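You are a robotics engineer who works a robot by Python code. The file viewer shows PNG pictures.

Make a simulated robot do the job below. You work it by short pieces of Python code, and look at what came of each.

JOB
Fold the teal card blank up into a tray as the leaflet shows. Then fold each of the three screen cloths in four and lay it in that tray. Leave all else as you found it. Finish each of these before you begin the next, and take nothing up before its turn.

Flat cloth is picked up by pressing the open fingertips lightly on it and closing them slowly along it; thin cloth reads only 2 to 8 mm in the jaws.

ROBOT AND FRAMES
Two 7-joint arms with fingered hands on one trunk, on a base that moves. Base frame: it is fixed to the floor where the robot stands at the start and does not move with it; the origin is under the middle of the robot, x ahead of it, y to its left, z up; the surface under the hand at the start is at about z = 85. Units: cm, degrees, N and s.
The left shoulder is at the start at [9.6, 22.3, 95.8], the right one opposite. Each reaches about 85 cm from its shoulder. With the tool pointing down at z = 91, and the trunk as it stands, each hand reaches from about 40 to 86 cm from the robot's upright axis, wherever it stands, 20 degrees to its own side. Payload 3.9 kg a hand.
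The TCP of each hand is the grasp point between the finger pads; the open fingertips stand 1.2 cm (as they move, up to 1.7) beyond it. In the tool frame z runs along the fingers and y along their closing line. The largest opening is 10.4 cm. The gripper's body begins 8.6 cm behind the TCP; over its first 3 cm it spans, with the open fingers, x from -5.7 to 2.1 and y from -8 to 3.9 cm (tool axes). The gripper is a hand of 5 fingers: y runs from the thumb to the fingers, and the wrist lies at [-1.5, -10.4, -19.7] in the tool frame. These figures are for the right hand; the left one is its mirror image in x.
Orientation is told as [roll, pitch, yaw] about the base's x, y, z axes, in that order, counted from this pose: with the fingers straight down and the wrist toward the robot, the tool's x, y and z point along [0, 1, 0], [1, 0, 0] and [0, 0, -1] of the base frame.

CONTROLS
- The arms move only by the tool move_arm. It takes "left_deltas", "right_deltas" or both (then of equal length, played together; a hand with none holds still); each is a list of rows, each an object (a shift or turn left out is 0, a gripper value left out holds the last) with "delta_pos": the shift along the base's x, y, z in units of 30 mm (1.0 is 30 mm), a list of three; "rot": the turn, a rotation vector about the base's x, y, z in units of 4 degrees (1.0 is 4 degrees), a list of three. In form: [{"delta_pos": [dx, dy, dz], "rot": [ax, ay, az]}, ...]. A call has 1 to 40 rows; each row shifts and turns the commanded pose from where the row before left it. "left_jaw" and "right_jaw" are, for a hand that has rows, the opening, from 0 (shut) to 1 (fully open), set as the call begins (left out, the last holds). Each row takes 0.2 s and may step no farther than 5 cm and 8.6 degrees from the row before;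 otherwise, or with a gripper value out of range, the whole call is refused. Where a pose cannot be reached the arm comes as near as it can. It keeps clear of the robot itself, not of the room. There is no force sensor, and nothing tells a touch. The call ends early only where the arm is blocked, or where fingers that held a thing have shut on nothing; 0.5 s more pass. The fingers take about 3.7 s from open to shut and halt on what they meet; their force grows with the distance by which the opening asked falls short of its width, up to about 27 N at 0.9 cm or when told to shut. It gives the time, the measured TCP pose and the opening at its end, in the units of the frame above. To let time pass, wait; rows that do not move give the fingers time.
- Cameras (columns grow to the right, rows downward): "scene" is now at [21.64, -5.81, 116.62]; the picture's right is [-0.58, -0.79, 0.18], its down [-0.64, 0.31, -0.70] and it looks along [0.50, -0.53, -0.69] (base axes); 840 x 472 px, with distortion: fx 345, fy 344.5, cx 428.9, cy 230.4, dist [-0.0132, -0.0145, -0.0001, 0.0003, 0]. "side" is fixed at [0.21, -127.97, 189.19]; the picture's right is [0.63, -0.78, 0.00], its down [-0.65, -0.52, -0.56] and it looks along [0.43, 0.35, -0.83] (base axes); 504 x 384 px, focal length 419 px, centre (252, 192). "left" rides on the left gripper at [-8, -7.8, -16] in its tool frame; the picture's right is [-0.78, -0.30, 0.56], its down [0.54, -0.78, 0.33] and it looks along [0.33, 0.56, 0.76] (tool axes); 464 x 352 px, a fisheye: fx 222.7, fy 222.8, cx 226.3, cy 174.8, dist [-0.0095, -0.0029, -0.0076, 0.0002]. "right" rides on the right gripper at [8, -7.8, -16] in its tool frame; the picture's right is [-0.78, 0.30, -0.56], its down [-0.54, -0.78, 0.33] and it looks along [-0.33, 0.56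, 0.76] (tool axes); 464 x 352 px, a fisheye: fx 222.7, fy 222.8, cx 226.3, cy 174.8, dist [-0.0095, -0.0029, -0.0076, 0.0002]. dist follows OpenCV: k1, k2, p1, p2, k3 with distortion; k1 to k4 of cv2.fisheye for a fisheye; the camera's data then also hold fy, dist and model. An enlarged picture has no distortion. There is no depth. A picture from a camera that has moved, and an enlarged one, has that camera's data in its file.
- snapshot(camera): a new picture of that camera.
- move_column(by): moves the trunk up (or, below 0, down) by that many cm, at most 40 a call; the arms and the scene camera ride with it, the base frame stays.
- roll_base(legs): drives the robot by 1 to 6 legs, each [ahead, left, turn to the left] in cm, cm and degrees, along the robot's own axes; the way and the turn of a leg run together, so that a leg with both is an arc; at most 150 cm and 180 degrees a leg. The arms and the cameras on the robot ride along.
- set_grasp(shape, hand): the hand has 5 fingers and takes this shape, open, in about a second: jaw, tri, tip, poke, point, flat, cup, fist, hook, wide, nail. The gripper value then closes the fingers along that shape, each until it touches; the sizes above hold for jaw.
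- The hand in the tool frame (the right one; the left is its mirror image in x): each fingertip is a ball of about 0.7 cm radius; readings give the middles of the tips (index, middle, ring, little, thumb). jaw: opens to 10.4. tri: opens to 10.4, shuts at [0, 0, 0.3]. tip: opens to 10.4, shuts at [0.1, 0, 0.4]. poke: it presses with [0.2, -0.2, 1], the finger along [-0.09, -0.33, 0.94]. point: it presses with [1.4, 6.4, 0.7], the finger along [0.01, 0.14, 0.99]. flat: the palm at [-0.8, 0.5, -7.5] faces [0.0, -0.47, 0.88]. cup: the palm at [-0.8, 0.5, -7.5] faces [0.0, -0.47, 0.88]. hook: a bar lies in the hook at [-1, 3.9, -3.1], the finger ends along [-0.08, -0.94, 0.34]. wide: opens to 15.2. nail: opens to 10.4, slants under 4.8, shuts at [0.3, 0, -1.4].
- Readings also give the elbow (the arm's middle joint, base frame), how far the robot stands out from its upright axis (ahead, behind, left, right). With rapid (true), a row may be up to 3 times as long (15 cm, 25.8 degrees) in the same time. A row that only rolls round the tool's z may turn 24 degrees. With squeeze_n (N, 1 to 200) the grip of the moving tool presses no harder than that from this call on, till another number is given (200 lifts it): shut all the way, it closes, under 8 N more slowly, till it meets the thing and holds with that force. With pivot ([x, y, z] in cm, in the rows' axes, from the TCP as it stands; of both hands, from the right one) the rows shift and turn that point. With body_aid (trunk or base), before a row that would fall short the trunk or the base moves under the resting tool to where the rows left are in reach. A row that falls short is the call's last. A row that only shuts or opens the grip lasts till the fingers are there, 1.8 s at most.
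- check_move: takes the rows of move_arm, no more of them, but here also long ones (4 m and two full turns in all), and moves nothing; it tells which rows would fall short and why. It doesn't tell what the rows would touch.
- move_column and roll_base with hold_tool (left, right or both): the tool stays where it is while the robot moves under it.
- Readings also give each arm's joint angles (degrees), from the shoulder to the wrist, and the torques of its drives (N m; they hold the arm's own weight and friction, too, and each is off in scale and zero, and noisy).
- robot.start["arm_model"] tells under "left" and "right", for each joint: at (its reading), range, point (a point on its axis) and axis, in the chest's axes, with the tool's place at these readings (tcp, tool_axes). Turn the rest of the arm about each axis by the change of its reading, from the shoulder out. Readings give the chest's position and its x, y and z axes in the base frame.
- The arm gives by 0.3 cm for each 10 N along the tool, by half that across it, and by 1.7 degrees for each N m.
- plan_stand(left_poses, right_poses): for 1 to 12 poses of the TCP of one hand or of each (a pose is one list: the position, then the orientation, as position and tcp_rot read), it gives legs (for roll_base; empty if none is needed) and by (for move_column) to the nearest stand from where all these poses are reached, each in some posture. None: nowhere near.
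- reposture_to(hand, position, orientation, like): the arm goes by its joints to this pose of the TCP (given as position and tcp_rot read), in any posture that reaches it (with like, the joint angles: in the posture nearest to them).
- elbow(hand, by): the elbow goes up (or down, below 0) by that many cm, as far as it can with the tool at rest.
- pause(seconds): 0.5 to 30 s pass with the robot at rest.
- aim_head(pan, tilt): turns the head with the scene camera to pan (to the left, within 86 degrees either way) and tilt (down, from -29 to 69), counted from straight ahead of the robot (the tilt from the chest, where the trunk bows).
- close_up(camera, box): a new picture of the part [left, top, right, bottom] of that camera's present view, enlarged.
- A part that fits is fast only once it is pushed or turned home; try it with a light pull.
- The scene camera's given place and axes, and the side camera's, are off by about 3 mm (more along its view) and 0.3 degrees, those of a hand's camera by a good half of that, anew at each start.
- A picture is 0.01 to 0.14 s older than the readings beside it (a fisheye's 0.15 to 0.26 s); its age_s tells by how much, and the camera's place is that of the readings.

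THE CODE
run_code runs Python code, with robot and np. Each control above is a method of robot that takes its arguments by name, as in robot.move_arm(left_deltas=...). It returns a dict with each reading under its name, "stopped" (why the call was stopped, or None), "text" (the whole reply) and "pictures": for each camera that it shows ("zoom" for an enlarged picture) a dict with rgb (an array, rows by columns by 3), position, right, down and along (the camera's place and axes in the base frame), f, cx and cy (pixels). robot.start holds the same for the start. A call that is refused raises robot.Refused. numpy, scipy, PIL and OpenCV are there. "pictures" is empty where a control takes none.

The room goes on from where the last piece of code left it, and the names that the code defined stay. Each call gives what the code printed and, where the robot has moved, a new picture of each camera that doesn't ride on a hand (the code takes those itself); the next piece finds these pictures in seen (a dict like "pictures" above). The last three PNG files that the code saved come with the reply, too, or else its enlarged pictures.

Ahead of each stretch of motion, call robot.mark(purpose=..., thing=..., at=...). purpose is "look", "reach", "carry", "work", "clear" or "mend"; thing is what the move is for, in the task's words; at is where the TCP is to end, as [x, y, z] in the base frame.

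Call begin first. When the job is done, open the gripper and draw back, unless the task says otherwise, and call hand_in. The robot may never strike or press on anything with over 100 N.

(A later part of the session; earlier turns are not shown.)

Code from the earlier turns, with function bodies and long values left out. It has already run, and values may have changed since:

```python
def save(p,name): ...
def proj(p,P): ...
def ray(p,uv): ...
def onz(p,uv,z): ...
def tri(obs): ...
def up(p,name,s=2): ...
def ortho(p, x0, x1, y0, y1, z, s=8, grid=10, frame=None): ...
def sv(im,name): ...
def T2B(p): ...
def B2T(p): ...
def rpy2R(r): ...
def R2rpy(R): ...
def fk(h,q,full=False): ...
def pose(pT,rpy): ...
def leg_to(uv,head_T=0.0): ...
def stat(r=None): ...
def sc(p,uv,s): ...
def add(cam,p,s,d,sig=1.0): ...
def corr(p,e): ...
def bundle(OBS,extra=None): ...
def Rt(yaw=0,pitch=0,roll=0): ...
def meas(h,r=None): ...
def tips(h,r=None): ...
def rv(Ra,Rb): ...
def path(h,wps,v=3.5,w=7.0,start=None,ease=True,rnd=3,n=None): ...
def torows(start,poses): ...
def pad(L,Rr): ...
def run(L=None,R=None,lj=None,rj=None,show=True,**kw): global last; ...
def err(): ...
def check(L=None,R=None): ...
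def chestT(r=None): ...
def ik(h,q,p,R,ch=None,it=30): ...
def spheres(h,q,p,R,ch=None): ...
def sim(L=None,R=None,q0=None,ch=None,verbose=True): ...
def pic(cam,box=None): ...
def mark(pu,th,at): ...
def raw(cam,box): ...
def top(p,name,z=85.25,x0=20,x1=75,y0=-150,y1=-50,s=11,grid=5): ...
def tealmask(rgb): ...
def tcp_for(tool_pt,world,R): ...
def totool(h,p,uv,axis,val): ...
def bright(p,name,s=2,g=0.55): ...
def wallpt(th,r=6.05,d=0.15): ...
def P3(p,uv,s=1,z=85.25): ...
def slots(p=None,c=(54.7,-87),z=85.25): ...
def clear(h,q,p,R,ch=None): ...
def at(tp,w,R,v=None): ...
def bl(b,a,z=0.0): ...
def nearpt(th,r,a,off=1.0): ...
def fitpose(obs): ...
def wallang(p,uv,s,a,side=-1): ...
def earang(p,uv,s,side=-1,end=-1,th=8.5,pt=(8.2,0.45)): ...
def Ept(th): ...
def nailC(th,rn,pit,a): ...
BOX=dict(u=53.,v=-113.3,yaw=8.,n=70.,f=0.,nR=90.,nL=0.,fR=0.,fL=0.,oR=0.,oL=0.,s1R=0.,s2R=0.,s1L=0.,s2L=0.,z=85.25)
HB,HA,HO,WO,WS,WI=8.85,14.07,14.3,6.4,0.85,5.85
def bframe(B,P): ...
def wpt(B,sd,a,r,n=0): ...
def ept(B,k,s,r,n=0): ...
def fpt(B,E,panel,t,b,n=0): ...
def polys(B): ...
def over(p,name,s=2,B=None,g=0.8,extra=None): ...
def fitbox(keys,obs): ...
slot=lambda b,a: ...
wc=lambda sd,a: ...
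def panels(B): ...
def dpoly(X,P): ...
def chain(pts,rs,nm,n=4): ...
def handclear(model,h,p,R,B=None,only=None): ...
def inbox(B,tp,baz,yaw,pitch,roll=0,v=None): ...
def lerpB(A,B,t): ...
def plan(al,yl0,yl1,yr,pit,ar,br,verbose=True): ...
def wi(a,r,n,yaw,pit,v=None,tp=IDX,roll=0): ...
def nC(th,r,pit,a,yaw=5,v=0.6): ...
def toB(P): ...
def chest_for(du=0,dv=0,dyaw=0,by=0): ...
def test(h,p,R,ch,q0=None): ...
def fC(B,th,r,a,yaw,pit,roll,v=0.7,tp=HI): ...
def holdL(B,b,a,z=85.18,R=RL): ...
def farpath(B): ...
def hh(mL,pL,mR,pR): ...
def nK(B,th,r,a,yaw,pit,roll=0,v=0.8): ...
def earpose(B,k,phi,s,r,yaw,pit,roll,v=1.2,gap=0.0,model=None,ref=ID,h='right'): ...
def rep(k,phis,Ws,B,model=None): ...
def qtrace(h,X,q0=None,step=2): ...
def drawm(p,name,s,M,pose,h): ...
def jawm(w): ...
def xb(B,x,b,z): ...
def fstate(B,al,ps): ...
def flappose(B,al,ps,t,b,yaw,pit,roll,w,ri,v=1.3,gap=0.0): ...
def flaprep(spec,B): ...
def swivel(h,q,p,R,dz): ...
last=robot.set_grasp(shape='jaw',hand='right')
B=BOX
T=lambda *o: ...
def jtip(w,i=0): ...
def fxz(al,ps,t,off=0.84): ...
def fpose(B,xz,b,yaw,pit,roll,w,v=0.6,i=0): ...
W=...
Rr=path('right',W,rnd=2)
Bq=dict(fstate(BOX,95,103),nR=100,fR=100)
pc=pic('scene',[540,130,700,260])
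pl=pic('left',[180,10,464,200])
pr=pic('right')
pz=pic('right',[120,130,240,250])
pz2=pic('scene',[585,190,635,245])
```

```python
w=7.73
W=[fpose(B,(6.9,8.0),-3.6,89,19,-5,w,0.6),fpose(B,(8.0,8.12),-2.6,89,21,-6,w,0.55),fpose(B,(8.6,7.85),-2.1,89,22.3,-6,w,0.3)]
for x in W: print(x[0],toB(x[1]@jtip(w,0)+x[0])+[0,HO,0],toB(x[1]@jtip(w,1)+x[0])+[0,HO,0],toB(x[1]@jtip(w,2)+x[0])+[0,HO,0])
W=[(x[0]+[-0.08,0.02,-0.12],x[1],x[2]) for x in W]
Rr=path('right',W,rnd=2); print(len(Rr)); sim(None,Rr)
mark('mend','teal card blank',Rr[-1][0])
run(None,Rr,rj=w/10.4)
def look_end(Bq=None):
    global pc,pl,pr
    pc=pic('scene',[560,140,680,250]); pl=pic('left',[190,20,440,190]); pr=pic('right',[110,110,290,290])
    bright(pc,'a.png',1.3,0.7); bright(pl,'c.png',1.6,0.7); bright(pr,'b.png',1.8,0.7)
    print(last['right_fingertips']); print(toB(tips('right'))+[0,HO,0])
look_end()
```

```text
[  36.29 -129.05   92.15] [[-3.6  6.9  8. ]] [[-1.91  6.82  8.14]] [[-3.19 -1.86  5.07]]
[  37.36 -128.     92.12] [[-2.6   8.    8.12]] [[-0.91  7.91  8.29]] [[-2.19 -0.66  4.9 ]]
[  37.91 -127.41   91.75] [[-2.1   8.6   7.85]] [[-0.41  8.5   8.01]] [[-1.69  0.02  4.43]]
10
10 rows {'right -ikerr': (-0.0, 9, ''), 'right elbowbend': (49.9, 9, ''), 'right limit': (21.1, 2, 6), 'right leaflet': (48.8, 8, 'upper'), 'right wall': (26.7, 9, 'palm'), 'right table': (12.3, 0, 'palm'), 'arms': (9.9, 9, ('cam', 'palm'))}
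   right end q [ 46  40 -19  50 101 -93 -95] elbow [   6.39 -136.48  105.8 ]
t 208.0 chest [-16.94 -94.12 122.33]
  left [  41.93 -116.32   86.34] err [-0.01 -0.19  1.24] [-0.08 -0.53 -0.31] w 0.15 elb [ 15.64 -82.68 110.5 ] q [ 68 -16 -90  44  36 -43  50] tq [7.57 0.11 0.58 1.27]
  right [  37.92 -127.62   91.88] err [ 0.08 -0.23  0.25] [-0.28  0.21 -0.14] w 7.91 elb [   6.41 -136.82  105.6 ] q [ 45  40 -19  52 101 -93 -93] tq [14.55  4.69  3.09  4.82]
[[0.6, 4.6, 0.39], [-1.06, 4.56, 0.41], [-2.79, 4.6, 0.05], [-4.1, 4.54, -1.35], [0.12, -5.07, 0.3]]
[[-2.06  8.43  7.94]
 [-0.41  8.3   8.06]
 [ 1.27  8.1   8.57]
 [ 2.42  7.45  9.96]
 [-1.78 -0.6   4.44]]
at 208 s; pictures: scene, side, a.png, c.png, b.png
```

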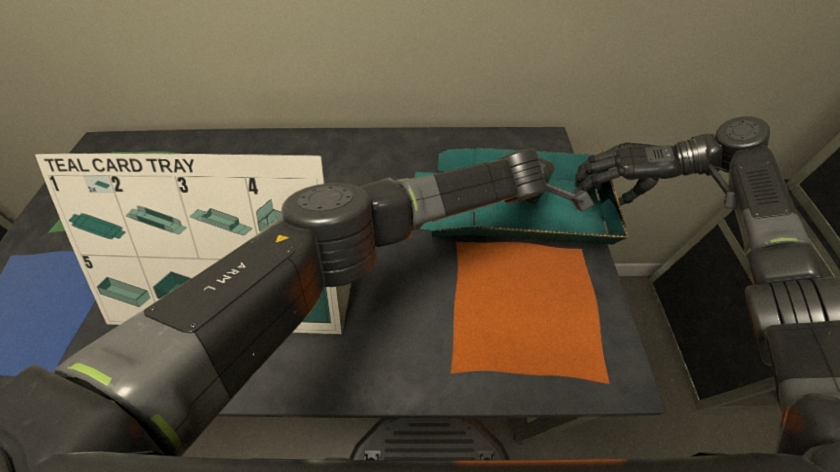

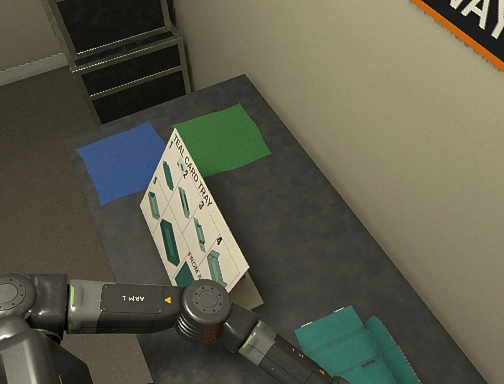

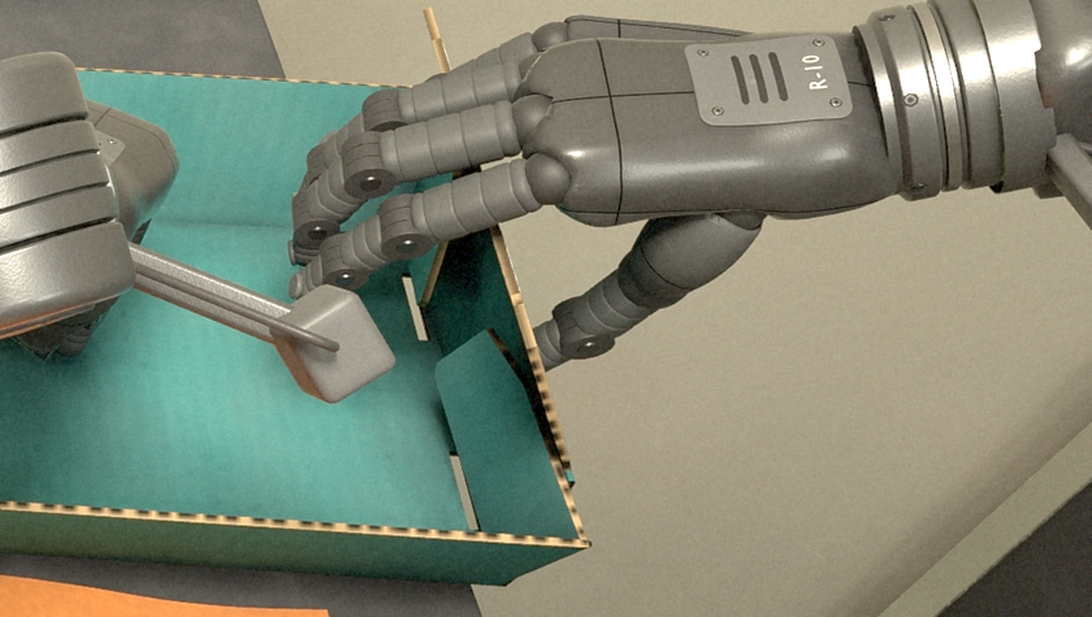

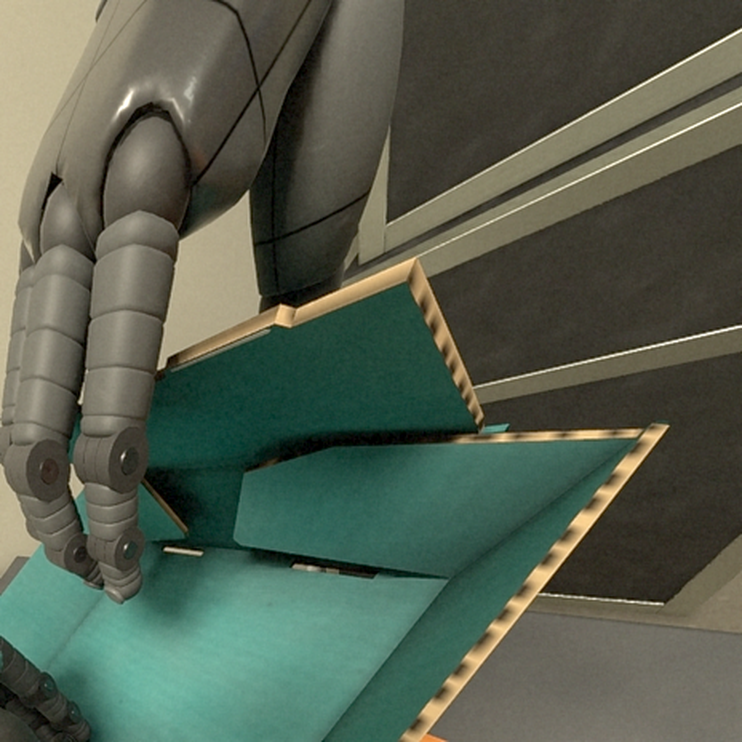

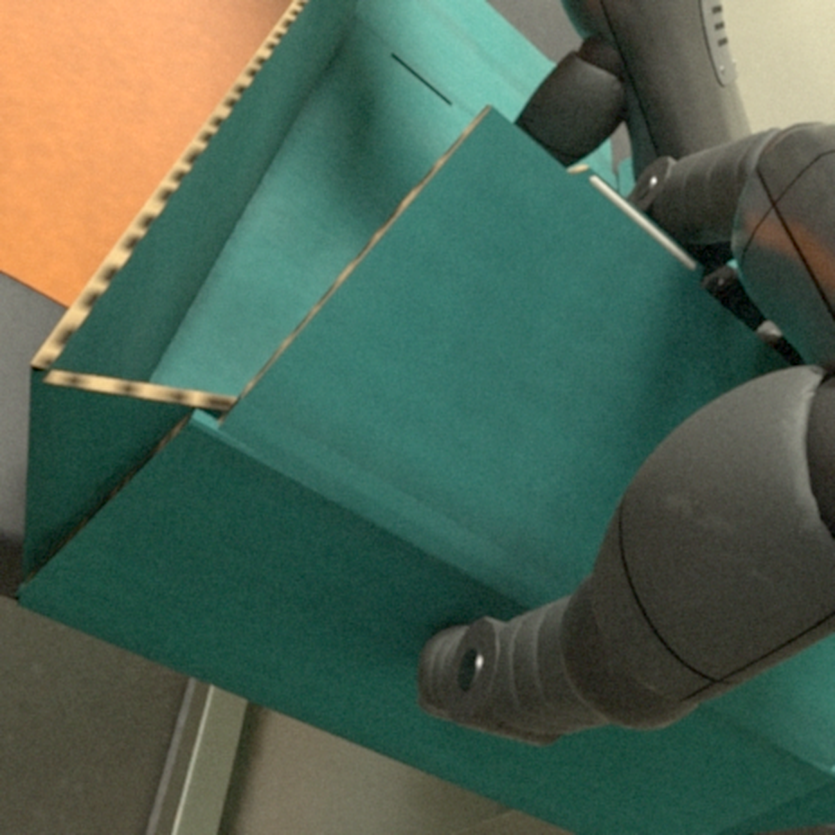

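```python
def TT(*o):
    X,r=tri([sc(p,uv,s) for p,uv,s in o]); p,R=meas('right'); return np.round(R.T@(B2T(X)-p),2),np.round(r,2)
print('PIP',TT((pc,(405,243),1.3),(pl,(127,463),1.6),(pr,(654,181),1.8)))
print('DIP',TT((pc,(345,276),1.3),(pl,(128,548),1.6)))
print('MCP',TT((pc,(547,180),1.3),(pl,(148,170),1.6)))
print('thumb IP',TT((pc,(588,346),1.3),(pr,(470,663),1.8)))
print('inner tip near corner',T((pc,(530,352),1.3),(pl,(414,266),1.6),(pr,(490,106),1.8)))
print('outer top near corner',T((pc,(572,478),1.3),(pl,(508,427),1.6),(pr,(195,410),1.8)))
print('near wall corner',T((pc,(590,544),1.3),(pl,(662,425),1.6),(pr,(38,366),1.8)))
M=jawm(7.73); print([M[i][0] for i in (0,3,6,10)])
```

```text
PIP (array([ 1.59,  4.84, -3.68]), array([0.08, 0.07, 0.04]))
DIP (array([ 1.61,  5.2 , -1.42]), array([0.06, 0.06]))
MCP (array([ 1.44,  3.37, -8.01]), array([0.08, 0.08]))
thumb IP (array([ 0.95, -5.03, -1.87]), array([0.04, 0.04]))
inner tip near corner (array([-7.95,  4.24, 11.88]), array([0.17, 0.17, 0.  ]))
outer top near corner (array([-8.65,  0.63,  6.24]), array([0.02, 0.1 , 0.12]))
near wall corner (array([-10.86,   0.37,   5.67]), array([0.04, 0.12, 0.1 ]))
[array([0.6 , 4.57, 0.77]), array([ 0.56,  4.86, -1.21]), array([ 0.5 ,  4.54, -3.95]), array([ 0.4,  2. , -7.9])]
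at 208 s; pictures: none, as the robot has not moved
```

```python
from scipy.optimize import brentq, fsolve
def jtips(w): return np.array([[0.6,w/2+0.72,0.38],[-1.08,w/2+0.72,0.38],[-2.79,w/2+0.74,0.0],[-4.13,w/2+0.72,-1.33],[0.03,-w/2-0.78,0.32]])
def chain(al,ps,k=0.6):
    a=np.radians([al,al+ps*k,al+ps]); d=np.stack([-np.cos(a),np.sin(a)],1); P=[np.array([0,-0.05])]
    for L,dd in zip((WO,WS,WI),d): P.append(P[-1]+L*dd)
    return np.array(P),d
def segd(X,a,b):
    t=np.clip((X-a)@(b-a)/((b-a)@(b-a)),0,1); return np.linalg.norm(X-a-t*(b-a))
def tipsxz(w,yaw,pit,roll):
    X=jtips(w)@Rt(yaw,pit,roll).T; return X-X[0]      # columns b,a,z relative to the index
def notch(al,ps,w,yaw,roll,gap=0.15,pit=None):
    P,d=chain(al,ps); E=P[3]-0.1*d[2]; n=np.array([-d[2][1],d[2][0]])
    def place(pit):
        X=tipsxz(w,yaw,pit,roll)[:,1:]
        f=lambda be:segd(E+0.83*np.array([np.sin(be),np.cos(be)])+X[1],P[2],E)-0.83
        b0=np.arctan2(n[0],n[1])
        be=brentq(f,b0+0.01,b0+np.pi*0.75) if f(b0+0.01)>0 else b0
        I=E+0.83*np.array([np.sin(be),np.cos(be)]); return I,X+I,be
    def g(pit):
        I,X,be=place(pit); n0=np.array([-d[0][1],d[0][0]]); return (X[4]-P[0])@n0-0.9-gap
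    if pit is None: pit=brentq(g,0,60) if g(0)*g(60)<0 else (0 if abs(g(0))<abs(g(60)) else 60)
    I,X,be=place(pit); return I,pit,X,np.degrees(be),g(pit)
print(chain(95.5,29)[0])
for al,ps in ((95.5,29),(88,45),(83,62),(80,80),(80,100),(80,120)):
    I,pit,X,be,g=notch(al,ps,8.3,60,-6,0.0); print(al,ps,'tip',chain(al,ps)[0][3],'pitch',round(pit),'beta',round(be),round(g,2),X.round(1).tolist())
```

```text
[[ 0.   -0.05]
 [ 0.61  6.32]
 [ 0.94  7.1 ]
 [ 4.26 11.92]]
95.5 29 tip [ 4.26 11.92] pitch 55 beta 42 -0.0 [[4.8, 12.5], [3.8, 12.6], [2.6, 12.9], [0.9, 13.7], [-0.5, 4.5]]
88 45 tip [ 4.13 11.39] pitch 51 beta 42 0.0 [[4.6, 11.9], [3.7, 12.0], [2.5, 12.4], [0.9, 13.3], [-1.1, 4.4]]
83 62 tip [ 4.44 10.39] pitch 45 beta 42 0.0 [[4.9, 10.9], [4.0, 11.1], [2.8, 11.5], [1.3, 12.5], [-1.4, 4.1]]
80 80 tip [4.91 8.92] pitch 40 beta 42 -0.0 [[5.4, 9.5], [4.4, 9.6], [3.3, 10.1], [1.9, 11.2], [-1.5, 3.4]]
80 100 tip [5.39 6.8 ] pitch 39 beta 33 0.0 [[5.7, 7.5], [4.8, 7.6], [3.7, 8.1], [2.3, 9.2], [-1.2, 1.4]]
80 120 tip [5.14 4.65] pitch 49 beta 20 -0.0 [[5.3, 5.5], [4.4, 5.6], [3.2, 6.0], [1.6, 6.9], [-0.6, -1.9]]
at 208 s; pictures: none, as the robot has not moved
```

```python
def jawm(w):
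    x=w/10.4; M=[]; Tp=jtips(w)
    for i,(nm,mc,l1,l2) in enumerate((('idx',[0.5,2.75,-7.9],4.65,4.1),('mid',[-1.15,2.9,-7.9],4.75,4.15),('ring',[-2.85,2.7,-8.0],4.6,4.0),('lit',[-4.4,2.1,-8.4],4.1,3.6))):
        t=Tp[i]; mc=np.array(mc); d=np.linalg.norm((t-mc)[1:]); a0=np.arctan2(t[1]-mc[1],t[2]-mc[2]); a1=np.arccos(np.clip((l1**2+d*d-l2**2)/(2*l1*d),-1,0.975))
        k=np.array([(t[0]+mc[0])/2,mc[1]+l1*np.sin(a0+a1),mc[2]+l1*np.cos(a0+a1)]); ch=(t-k)/np.linalg.norm(t-k); dip=k+(t-k)*0.56+0.45*np.array([0,ch[2],-ch[1]])
        for s in (0,0.33,0.67): M.append((t+(dip-t)*s,0.68+0.15*s,nm+'T'))
        for s in (0,0.33,0.67): M.append((dip+(k-dip)*s,0.82+0.1*s,nm+'D'))
        for s in (0,0.25,0.5,0.75,1): M.append((k+(mc-k)*s,0.95+0.3*s*s,nm+'P'))
    t=Tp[4]; ip=np.array([0.1,-2.3-3.1*x,-1.5-0.5*x]); mp=np.array([0.5,-4.2-0.6*x,-5.0]); cm=np.array([1.0,-3.6,-9.5])
    for a,b,r0,r1 in((t,ip,0.75,0.95),(ip,mp,0.95,1.4),(mp,cm,1.5,2.0)):
        for s in (0,0.25,0.5,0.75): M.append((a+(b-a)*s,r0+(r1-r0)*s,'th'))
    for xx in(-3.8,-1.5,0.4):
        for s in (0.1,0.35,0.6,0.85): M.append((np.array([xx*(1-0.4*s)-0.6*s,2.2-8*s,-8.6-7*s]),1.7+0.9*s,'palm'))
    M+=[(np.array([-1.5,-7,-15.3]),4,'flange'),(np.array([-1.5,-10.4,-19.7]),5.5,'wrist'),(np.array([8.5,-8.5,-17]),2.8,'cam')]
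    return M
w=7.73; OFF=np.array([-0.08,0.12,-0.17])
def jp(xz,b,yaw,pit,roll,w,v=0.6,i=0): p,R,v=at(jtips(w)[i],xb(BOX,xz[0],b,xz[1]),Rt(BOX['yaw']+yaw,pit,roll),v); return (p+OFF,R,v)
def showj(x,w): print(x[0],np.round(toB(jtips(w)@x[1].T+x[0]-OFF)+[0,HO,0],1).tolist())
BOX.update(n=70,nR=100,fR=100,oR=95.5,s1R=17,s2R=12)
W1=[jp((0.0,5.0),-2.6,82,36,-6,w,0.8,4),jp((0.08,5.9),-4.0,70,49,-6,w,0.8,4),jp((0.08,6.0),-5.0,60,53,-6,w,0.8,4),jp((4.95,12.55),-2.3,60,52,-6,w,0.35)]
for x in W1: showj(x,w)
R1=path('right',W1,rnd=2,w=6)
for p,R in R1: print({k:v for k,v in handclear([m for m in jawm(w) if m[2]!='th'],'right',p,R).items()})
W2=[]
for al,ps in ((88,45),(83,62),(80,80)):
    I,pit,X,be,g=notch(al,ps,w,60,-6,0.0); W2.append(jp(I+[0.1,-0.1],-2.3,60,pit,-6,w,0.5)); print(round(pit)); showj(W2[-1],w)
R2=path('right',W2,start=R1[-1],rnd=2,w=4); qtrace('right',R1+R2); sim(None,R1+R2); check(None,R1+R2)
```

```text
[  37.29 -127.9    93.07] [[-2.1, 7.5, 10.3], [-0.5, 7.2, 10.5], [1.1, 6.7, 10.9], [2.2, 5.6, 12.1], [-2.6, -0.0, 5.0]]
[  36.3  -128.65   94.7 ] [[-2.4, 6.0, 12.8], [-0.9, 5.4, 12.9], [0.5, 4.4, 13.3], [1.3, 2.9, 14.2], [-4.0, 0.1, 5.9]]
[  35.58 -129.03   94.98] [[-2.7, 5.3, 13.3], [-1.3, 4.3, 13.4], [-0.1, 3.1, 13.8], [0.4, 1.5, 14.6], [-5.0, 0.1, 6.0]]
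[  35.88 -129.41   94.29] [[-2.3, 4.9, 12.5], [-0.9, 4.0, 12.7], [0.3, 2.8, 13.0], [0.8, 1.2, 13.9], [-4.7, -0.3, 5.4]]
{'iR': (0.34, 'idxP')}
{'iR': (0.46, 'idxP')}
{'iR': (0.66, 'litT')}
{'iR': (0.28, 'litT')}
{'iR': (0.51, 'ringT')}
{'iR': (0.34, 'ringT')}
{'iR': (0.56, 'midT')}
{'iR': (0.47, 'midT')}
{'iR': (0.28, 'midT')}
{'iR': (-0.01, 'midT')}
{'iR': (-0.15, 'midT')}
48
[  35.73 -129.82   93.8 ] [[-2.3, 4.7, 11.8], [-0.9, 3.8, 12.0], [0.3, 2.6, 12.3], [0.8, 1.0, 13.3], [-4.9, -1.0, 5.0]]
40
[  35.53 -129.85   93.31] [[-2.3, 5.0, 10.8], [-0.9, 4.1, 11.0], [0.4, 3.0, 11.4], [0.9, 1.5, 12.5], [-5.4, -1.4, 5.0]]
32
[  35.37 -129.67   92.45] [[-2.3, 5.5, 9.4], [-0.9, 4.6, 9.5], [0.4, 3.5, 10.0], [1.0, 2.2, 11.3], [-5.8, -1.7, 4.7]]
0 [ 44  40 -17  51 103 -93 -94] 0.0 [   6 -137  105]
2 [ 38  41 -10  52 110 -90 -93] 0.0 [   4 -137  104]
4 [ 29  41  -2  59 117 -84 -91] 0.0 [   1 -137  101]
6 [ 18  39   6  68 121 -75 -89] 0.0 [  -4 -137   99]
8 [ 13  38  10  73 122 -69 -89] 0.0 [  -6 -137   98]
10 [ 13  38  10  72 122 -69 -89] 0.0 [  -5 -137   98]
12 [ 13  40   8  74 119 -68 -87] 0.0 [  -6 -138   99]
14 [ 13  44   5  77 114 -65 -82] 0.0 [  -6 -139  100]
16 [ 14  47   1  80 109 -63 -76] 0.0 [  -6 -140  101]
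17 [ 14  48   0  81 108 -63 -75] 0.0 [  -6 -140  101]
18 rows {'right -ikerr': (-0.0, 17, ''), 'right elbowbend': (51.2, 0, ''), 'right limit': (22.5, 0, 6), 'right leaflet': (48.9, 0, 'upper'), 'right wall': (26.9, 0, 'palm'), 'right table': (11.3, 6, 'upper'), 'arms': (10.1, 0, ('cam', 'palm'))}
   right end q [ 14  48   0  81 108 -63 -75] elbow [  -5.8  -140.34  101.3 ]
every row is in reach
right fingertips at the last pose, as now bent (base frame): [[17.3, -152.8, 94.6], [18.1, -154.3, 94.8], [18.8, -155.9, 95.3], [18.7, -157.4, 96.6], [10.7, -157.6, 89.8]]
at 208 s; pictures: scene, side
```

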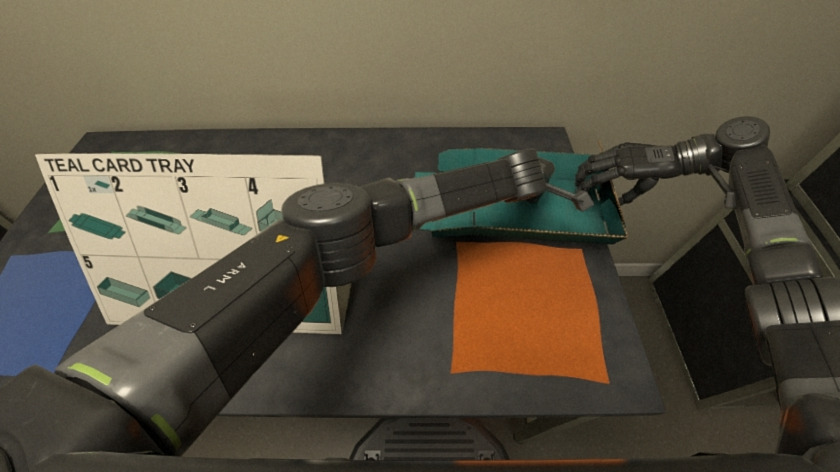

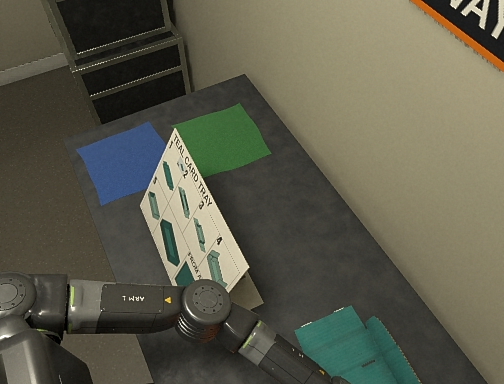

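```python
W1=[jp((0.05,5.2),-2.6,82,36,-6,w,0.8,4),jp((0.15,6.1),-4.0,70,49,-6,w,0.8,4),jp((0.15,6.1),-5.0,60,53.5,-6,w,0.8,4)]
R1=path('right',W1,rnd=2,w=6)
mark('mend','teal card blank',R1[-1][0])
run(None,R1)
pc=pic('scene',[560,120,680,250]); pl=pic('left',[190,0,440,190]); pr=pic('right',[110,110,290,290])
over(pc,'a.png',1.3); over(pl,'c.png',1.6); over(pr,'b.png',1.8); print(last['right_fingertips']); print(toB(tips('right'))+[0,HO,0])
```

```text
t 210.8 chest [-16.95 -94.13 122.23]
  left [  41.88 -116.24   86.25] err [-0.06 -0.11  1.15] [-0.03 -0.45 -0.21] w 0.0 elb [ 15.6  -82.59 110.4 ] q [ 68 -16 -90  44  36 -43  50] tq [ 9.14 -0.68  0.46  1.24]
  right [  35.72 -129.1    95.34] err [ 0.16 -0.12  0.23] [-0.05 -0.25 -0.03] w 7.67 elb [  -5.87 -136.83   97.8 ] q [ 12  39  10  75 124 -68 -89] tq [8.78 7.82 2.49 4.97]
[[0.54, 4.53, 0.41], [-1.06, 4.56, 0.41], [-2.79, 4.6, 0.05], [-4.1, 4.54, -1.35], [0.15, -4.26, 0.26]]
[[-2.58  5.23 13.46]
 [-1.26  4.34 13.59]
 [-0.01  3.14 13.95]
 [ 0.36  1.47 14.81]
 [-4.92  0.39  6.5 ]]
at 211 s; pictures: scene, side, a.png, c.png, b.png
```

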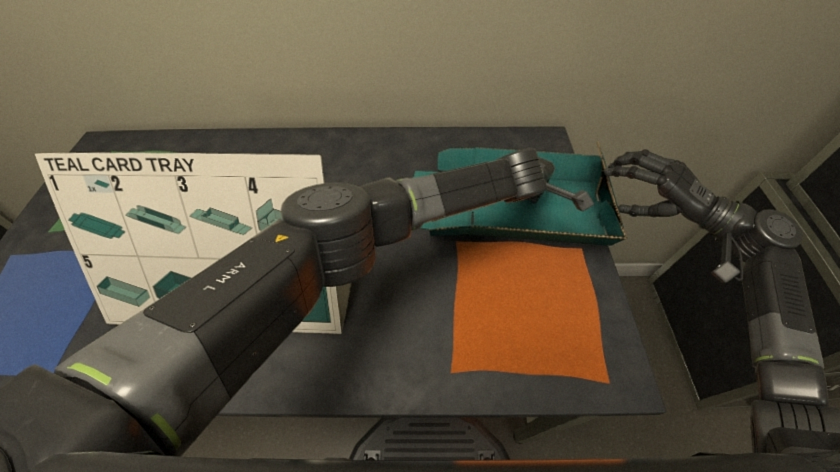

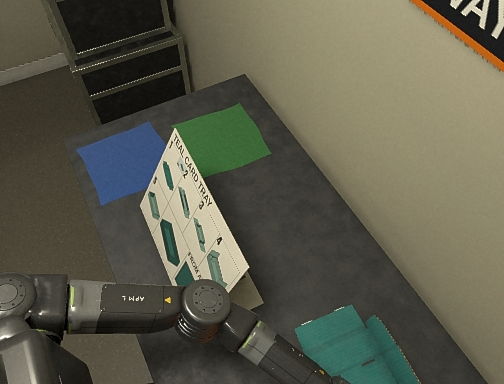

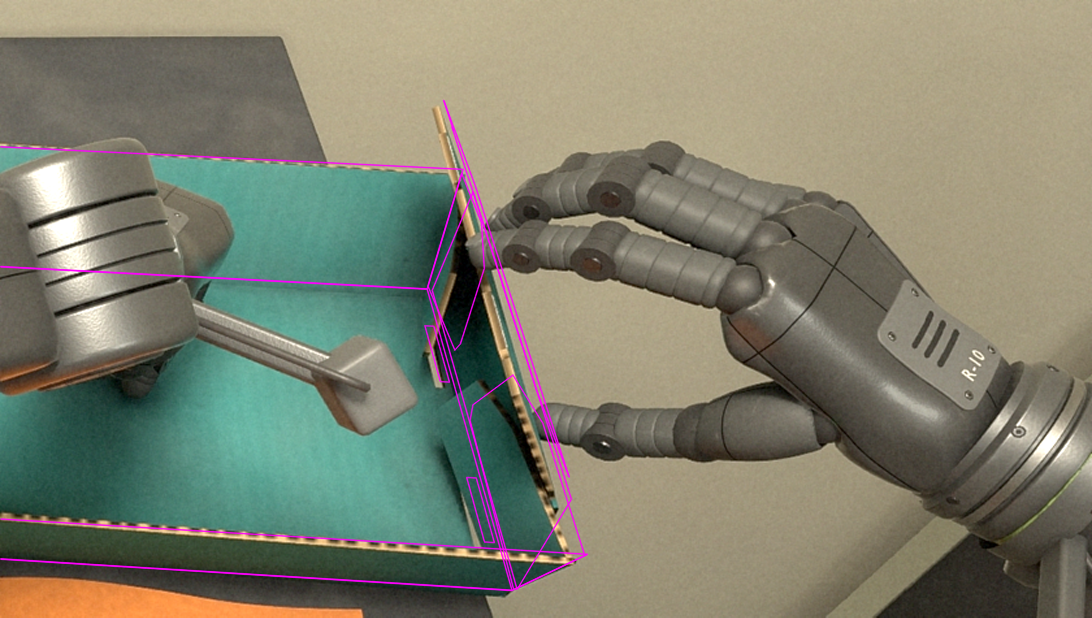

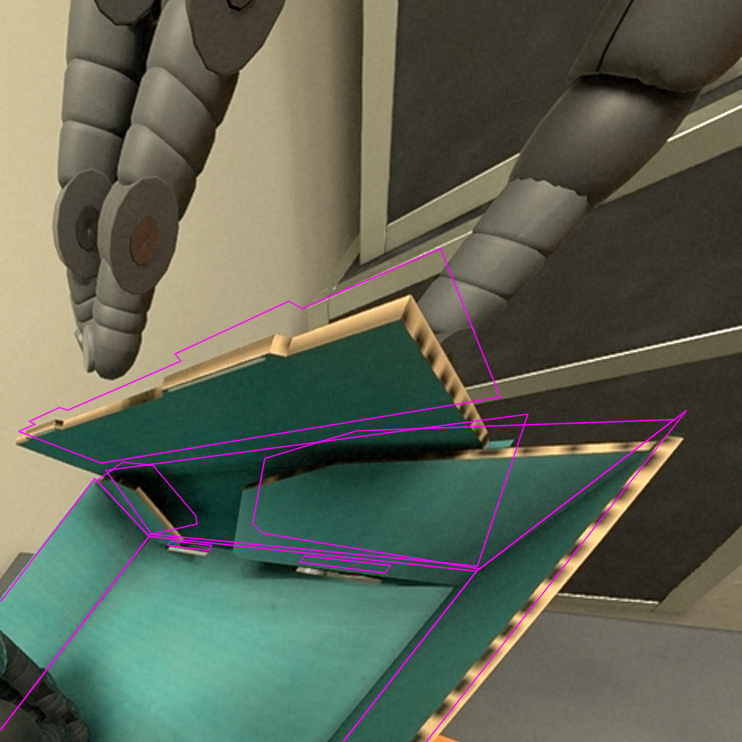

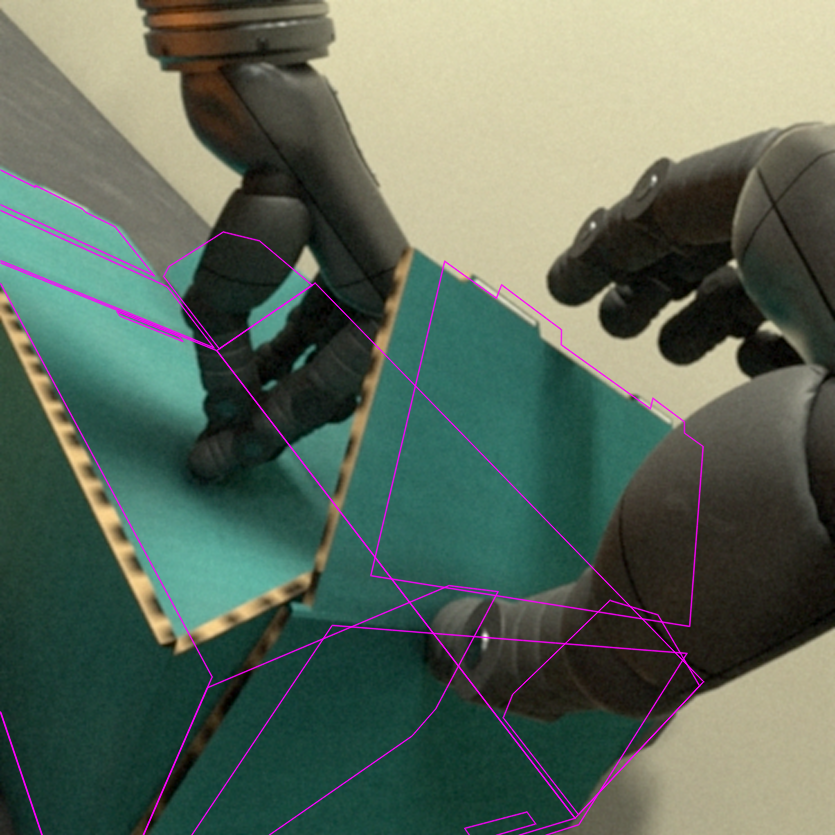

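```python
pa=pic('scene',[400,120,700,290]); pS=pic('side',[290,295,420,384]); over(pa,'a.png',1.3); over(pS,'b.png',2); pl0=pic('left'); over(pl0,'c.png',2.2)
print('inner tip near corner',T((pc,(515,382),1.3),(pl,(407,303),1.6),(pr,(410,248),1.8)))
print('inner tip far corner',T((pc,(437,108),1.3),(pl,(18,441),1.6)))
print('outer top near corner',T((pc,(556,507),1.3),(pl,(511,441),1.6),(pr,(289,605),1.8)))
print('near wall corner',T((pc,(574,560),1.3),(pl,(676,438),1.6),(pr,(167,643),1.8)))
```

```text
inner tip near corner (array([-8.05,  5.05, 11.86]), array([0.22, 0.06, 0.17]))
inner tip far corner (array([ 7.82,  4.59, 11.76]), array([0.11, 0.11]))
outer top near corner (array([-8.97,  1.24,  6.14]), array([0.12, 0.16, 0.12]))
near wall corner (array([-11.18,   0.87,   5.6 ]), array([0.11, 0.12, 0.11]))
at 211 s; pictures: a.png, b.png, c.png
```

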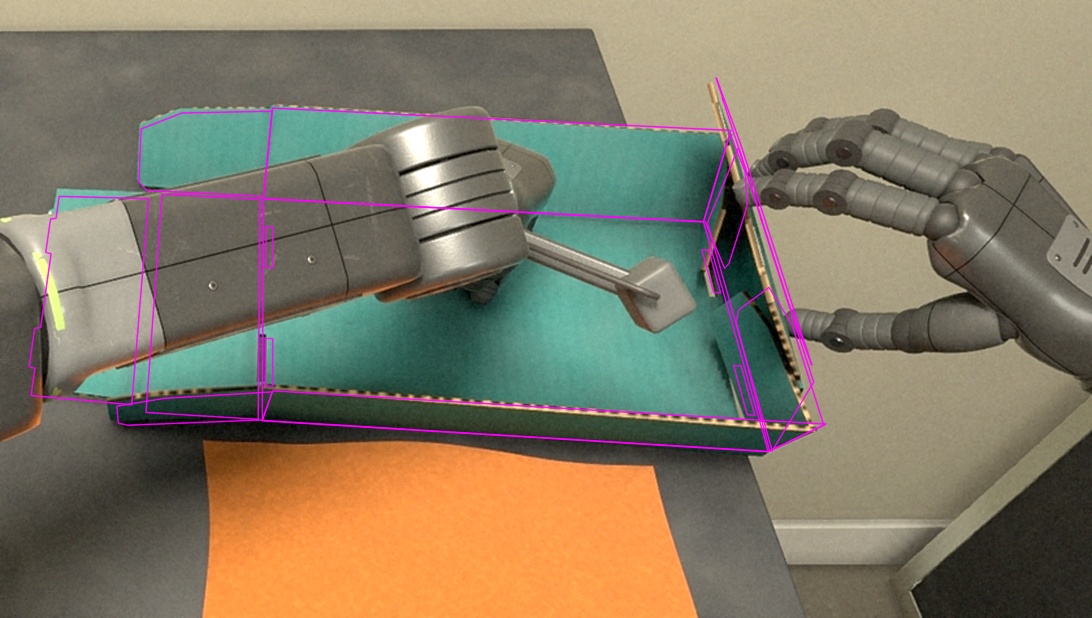

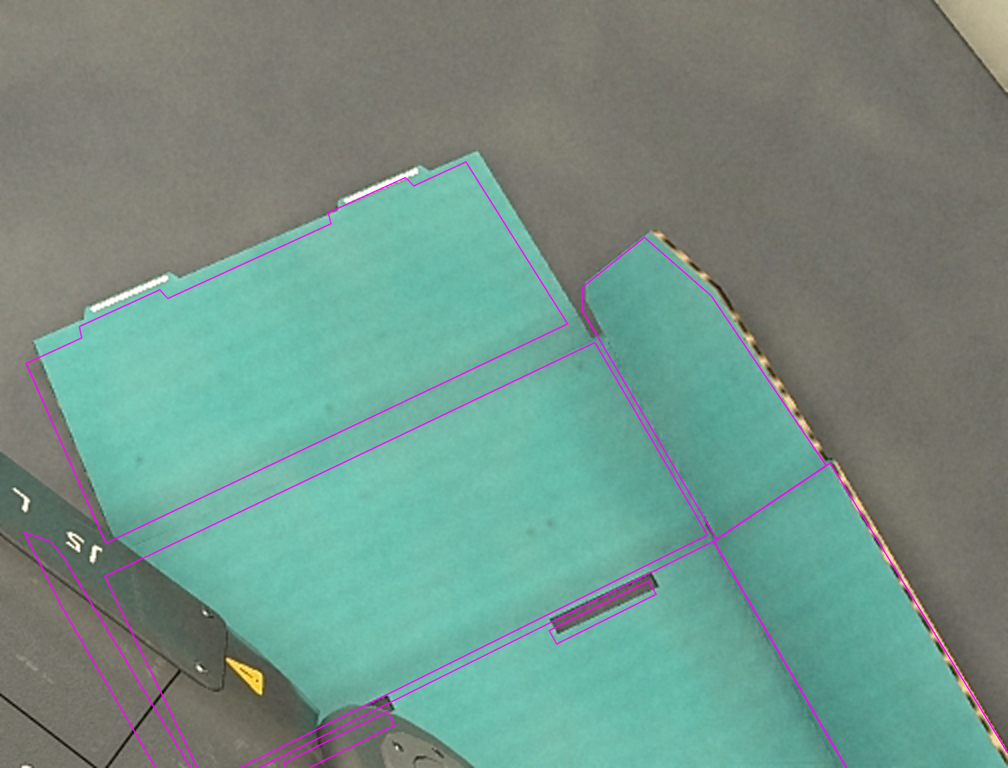

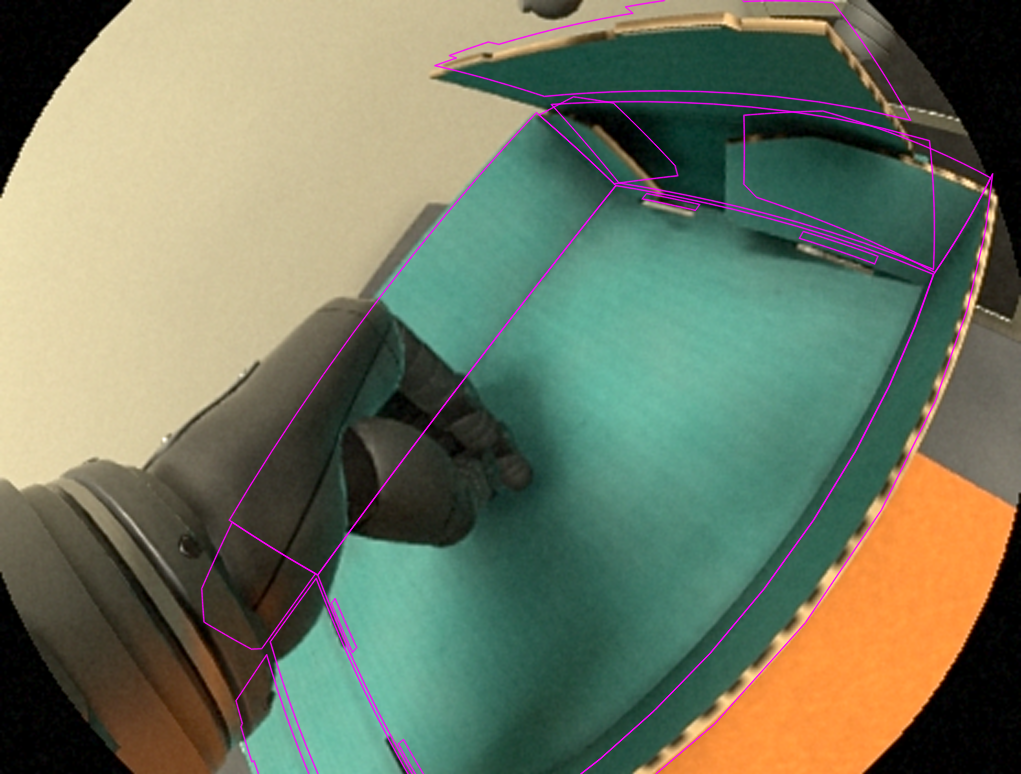

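```python
old=dict(BOX)
fitbox(['u','v','yaw'],[(slot(1,-1),pl0,(669,206),2.2),(slot(-1,-1),pl0,(836,257),2.2),(slot(-1,1),pa,(264,358),1.3),(slot(1,1),pS,(604,603),2),(slot(1,1),pl0,(337,621),2.2),(lambda B:fpt(B,'L',2,WI,-8.08),pS,(33,341),2),(lambda B:fpt(B,'L',2,WI,8.08),pS,(478,152),2)])
print('inner tip near corner',T((pc,(515,382),1.3),(pl,(407,303),1.6),(pr,(410,248),1.8)))
print('inner tip far corner',T((pc,(437,108),1.3),(pl,(18,441),1.6)))
print('outer top near corner',T((pc,(556,507),1.3),(pl,(511,441),1.6),(pr,(289,605),1.8)))
print('near wall corner',T((pc,(574,560),1.3),(pl,(676,438),1.6),(pr,(167,643),1.8)))
print('near ear tip top',T((pa,(716,313),1.3),(pl0,(727,143),2.2)),'far ear tip top',T((pa,(722,212),1.3),(pl0,(597,127),2.2)))
print(toB(tips('right'))+[0,HO,0]); print(toB(tips('left')))
```

```text
{'u': 40.4, 'v': -117.1, 'yaw': -5.4} res [0.07 0.13 0.13 0.11 0.13 0.07 0.07]
inner tip near corner (array([-7.96,  4.6 , 11.86]), array([0.22, 0.06, 0.17]))
inner tip far corner (array([ 7.92,  4.41, 11.76]), array([0.11, 0.11]))
outer top near corner (array([-8.82,  0.78,  6.14]), array([0.12, 0.16, 0.12]))
near wall corner (array([-11.02,   0.37,   5.6 ]), array([0.11, 0.12, 0.11]))
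near ear tip top (array([-5.87,  5.59,  9.03]), array([0.66, 0.66])) far ear tip top (array([2.56, 3.03, 7.22]), array([0.11, 0.11]))
[[-2.49  4.87 13.46]
 [-1.16  4.   13.59]
 [ 0.11  2.82 13.95]
 [ 0.51  1.15 14.81]
 [-4.75 -0.02  6.5 ]]
[[0.87 0.53 0.89]
 [1.97 2.08 0.81]
 [2.86 3.38 1.06]
 [3.57 4.74 2.32]
 [2.19 0.78 1.51]]
at 211 s; pictures: none, as the robot has not moved
```

```python
BOX.update(oR=96.5); B=BOX
W2=[jp((5.05,12.3),-2.4,60.5,53,-6,w,0.35)]
for al,ps in ((88,47),(83,63),(80,80)):
    I,pit,X,be,g=notch(al,ps,w,60,-6,0.0); W2.append(jp(I+[0.1,-0.1],-2.3,60,pit,-6,w,0.5))
for x in W2: showj(x,w)
R2=path('right',W2,rnd=2,w=4)
mark('work','teal card blank',R2[-1][0])
run(None,R2)
Bq=dict(BOX,oR=80,s1R=48,s2R=32,nR=88,fR=88)
pc=pic('scene',[560,130,680,250]); pl=pic('left',[190,10,440,190]); pr=pic('right',[110,110,290,290])
over(pc,'a.png',1.3,B=Bq); over(pl,'c.png',1.6,B=Bq); over(pr,'b.png',1.8,B=Bq); print(last['right_fingertips']); print(toB(tips('right'))+[0,HO,0])
```

```text
[  35.74 -128.87   93.98] [[-2.4, 5.1, 12.3], [-1.0, 4.1, 12.4], [0.2, 2.9, 12.8], [0.7, 1.3, 13.6], [-4.7, -0.1, 5.0]]
[  35.59 -129.34   93.75] [[-2.3, 4.9, 11.7], [-0.9, 3.9, 11.8], [0.3, 2.8, 12.2], [0.8, 1.2, 13.2], [-5.0, -1.0, 5.1]]
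[  35.41 -129.42   93.27] [[-2.3, 5.1, 10.8], [-0.9, 4.2, 10.9], [0.4, 3.0, 11.3], [0.9, 1.6, 12.5], [-5.4, -1.4, 5.0]]
[  35.26 -129.28   92.45] [[-2.3, 5.5, 9.4], [-0.9, 4.6, 9.5], [0.4, 3.5, 10.0], [1.0, 2.2, 11.3], [-5.8, -1.7, 4.7]]
t 213.4 chest [-16.97 -94.06 122.28]
  left [  41.94 -116.28   86.31] err [-0.01 -0.14  1.21] [-0.08 -0.53 -0.31] w 0.19 elb [ 15.54 -82.72 110.4 ] q [ 68 -17 -90  44  36 -43  50] tq [ 8.06 -0.51  0.28  0.99]
  right [  35.42 -129.35   92.93] err [ 0.15 -0.08  0.48] [ 0.02 -0.53  0.08] w 7.5 elb [  -6.12 -140.85  101.7 ] q [ 13  49  -1  83 109 -60 -74] tq [ 6.4  10.08  3.21  2.55]
[[0.6, 4.59, 0.38], [-1.17, 4.95, 0.35], [-2.78, 4.11, 0.06], [-4.23, 4.21, -1.35], [-0.2, -4.32, 0.25]]
[[-2.25  5.54  9.73]
 [-0.64  4.83 10.11]
 [ 0.25  3.22 10.07]
 [ 1.    1.94 11.45]
 [-5.37 -1.52  5.21]]
at 213 s; pictures: scene, side, a.png, c.png, b.png
```

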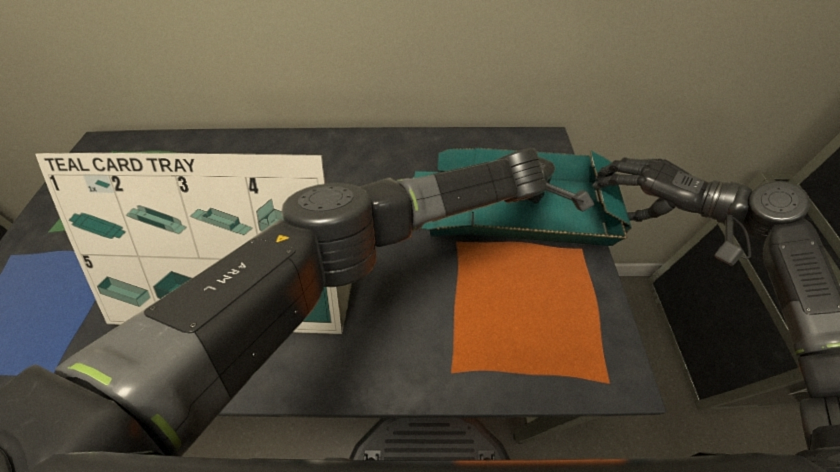

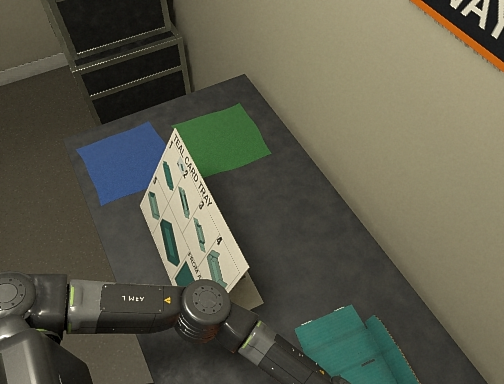

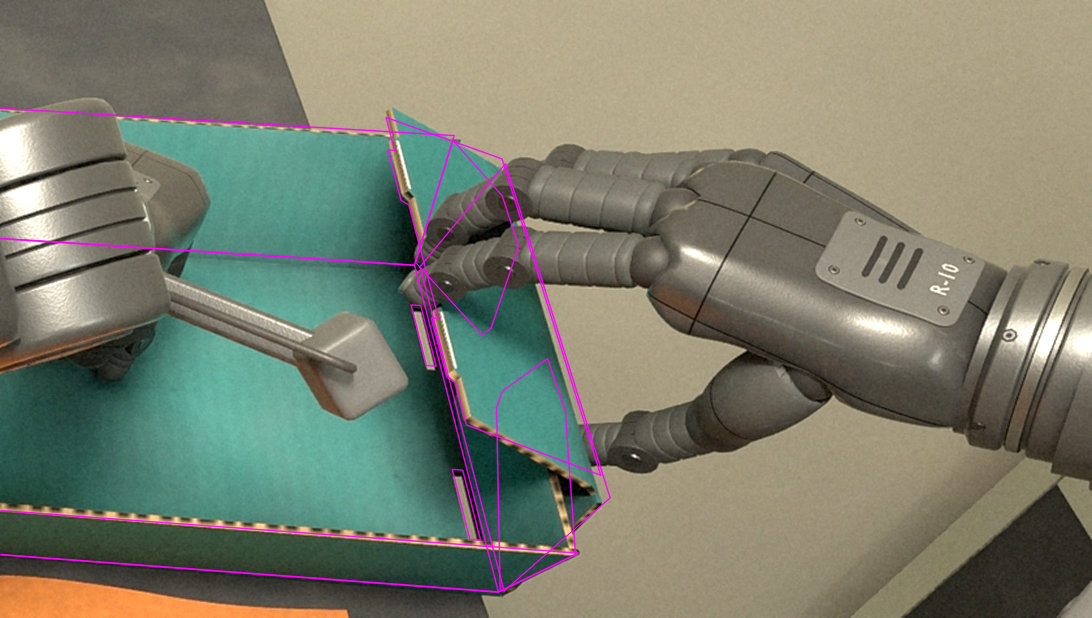

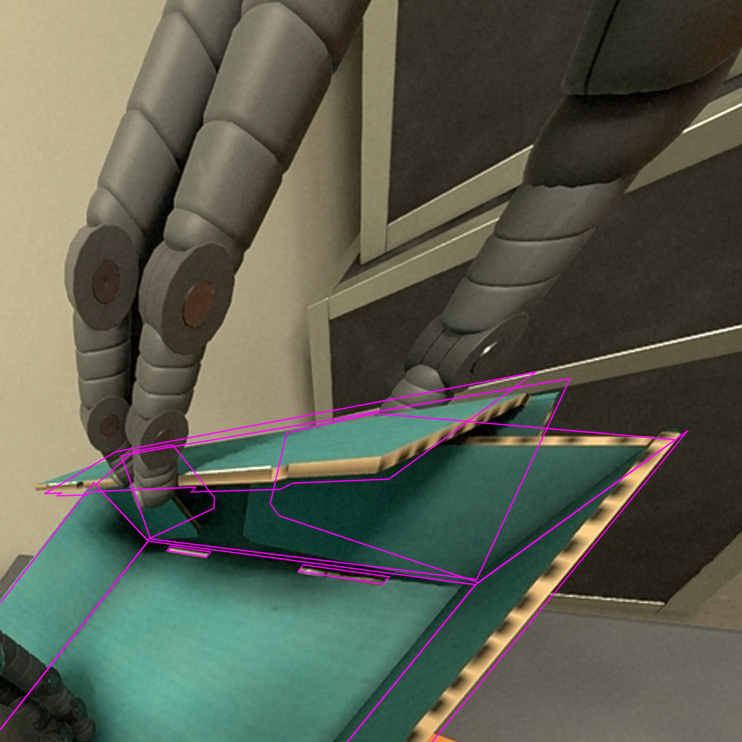

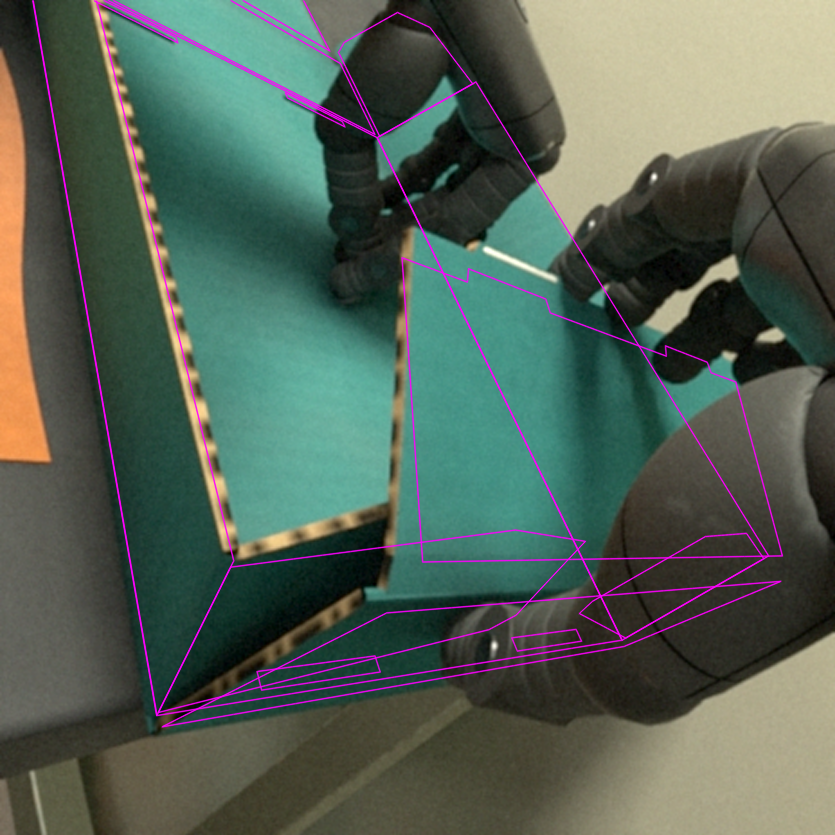

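```python
W2=[jp((5.8,8.1),-2.3,60,27,-6,w,0.5),jp((5.85,6.9),-2.3,60,23,-6,w,0.5),jp((5.7,6.0),-2.3,60,22,-6,w,0.4)]
for x in W2: showj(x,w)
R2=path('right',W2,rnd=2,w=4); sim(None,R2)
mark('work','teal card blank',R2[-1][0])
run(None,R2)
Bq=dict(BOX,oR=82,s1R=62,s2R=42,nR=90,fR=90,n=76,f=74)
pc=pic('scene',[560,130,680,250]); pl=pic('left',[190,10,440,190]); pr=pic('right',[110,110,290,290])
over(pc,'a.png',1.3,B=Bq); over(pl,'c.png',1.6,B=Bq); bright(pr,'b.png',1.8,0.6); print(last['right_fingertips']); print(toB(tips('right'))+[0,HO,0])
```

```text
[  35.21 -129.08   91.49] [[-2.3, 5.8, 8.1], [-0.9, 4.9, 8.3], [0.4, 3.9, 8.8], [1.1, 2.7, 10.1], [-6.0, -1.6, 4.0]]
[  35.15 -129.12   90.59] [[-2.3, 5.9, 6.9], [-0.9, 5.0, 7.1], [0.5, 4.0, 7.6], [1.2, 2.8, 8.9], [-6.1, -1.8, 3.4]]
[  35.12 -129.29   89.77] [[-2.3, 5.7, 6.0], [-0.9, 4.8, 6.2], [0.5, 3.8, 6.7], [1.2, 2.7, 8.0], [-6.1, -2.0, 2.7]]
7 rows {'right -ikerr': (-0.0, 6, ''), 'right elbowbend': (82.9, 0, ''), 'right limit': (55.3, 0, 6), 'right leaflet': (49.4, 6, 'palm'), 'right wall': (31.4, 5, 'palm'), 'arms': (8.9, 4, ('cam', 'palm')), 'right table': (11.2, 6, 'palm')}
   right end q [ 16  51  -8  83 101 -59 -68] elbow [  -5.48 -141.38  102.74]
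t 215.3 chest [-17.   -94.   122.28]
  left [  41.87 -116.26   86.34] err [-0.07 -0.13  1.24] [-0.17 -0.48 -0.32] w 0.07 elb [ 15.54 -82.72 110.4 ] q [ 68 -16 -90  44  36 -43  50] tq [ 8.19 -0.58  0.18  1.67]
  right [  35.24 -129.29   90.21] err [ 0.12 -0.    0.44] [ 0.41 -0.63 -0.27] w 7.62 elb [  -5.44 -141.43  102.7 ] q [ 16  51  -7  84 101 -58 -67] tq [8.14 9.92 4.1  1.95]
[[0.6, 4.59, 0.38], [-1.17, 4.95, 0.35], [-2.72, 4.85, 0.01], [-4.31, 4.63, -1.31], [-0.1, -4.62, 0.29]]
[[-2.27  5.81  6.32]
 [-0.63  5.14  6.67]
 [ 0.53  4.13  7.1 ]
 [ 1.38  2.74  8.38]
 [-5.97 -1.94  2.92]]
at 215 s; pictures: scene, side, a.png, c.png, b.png
```

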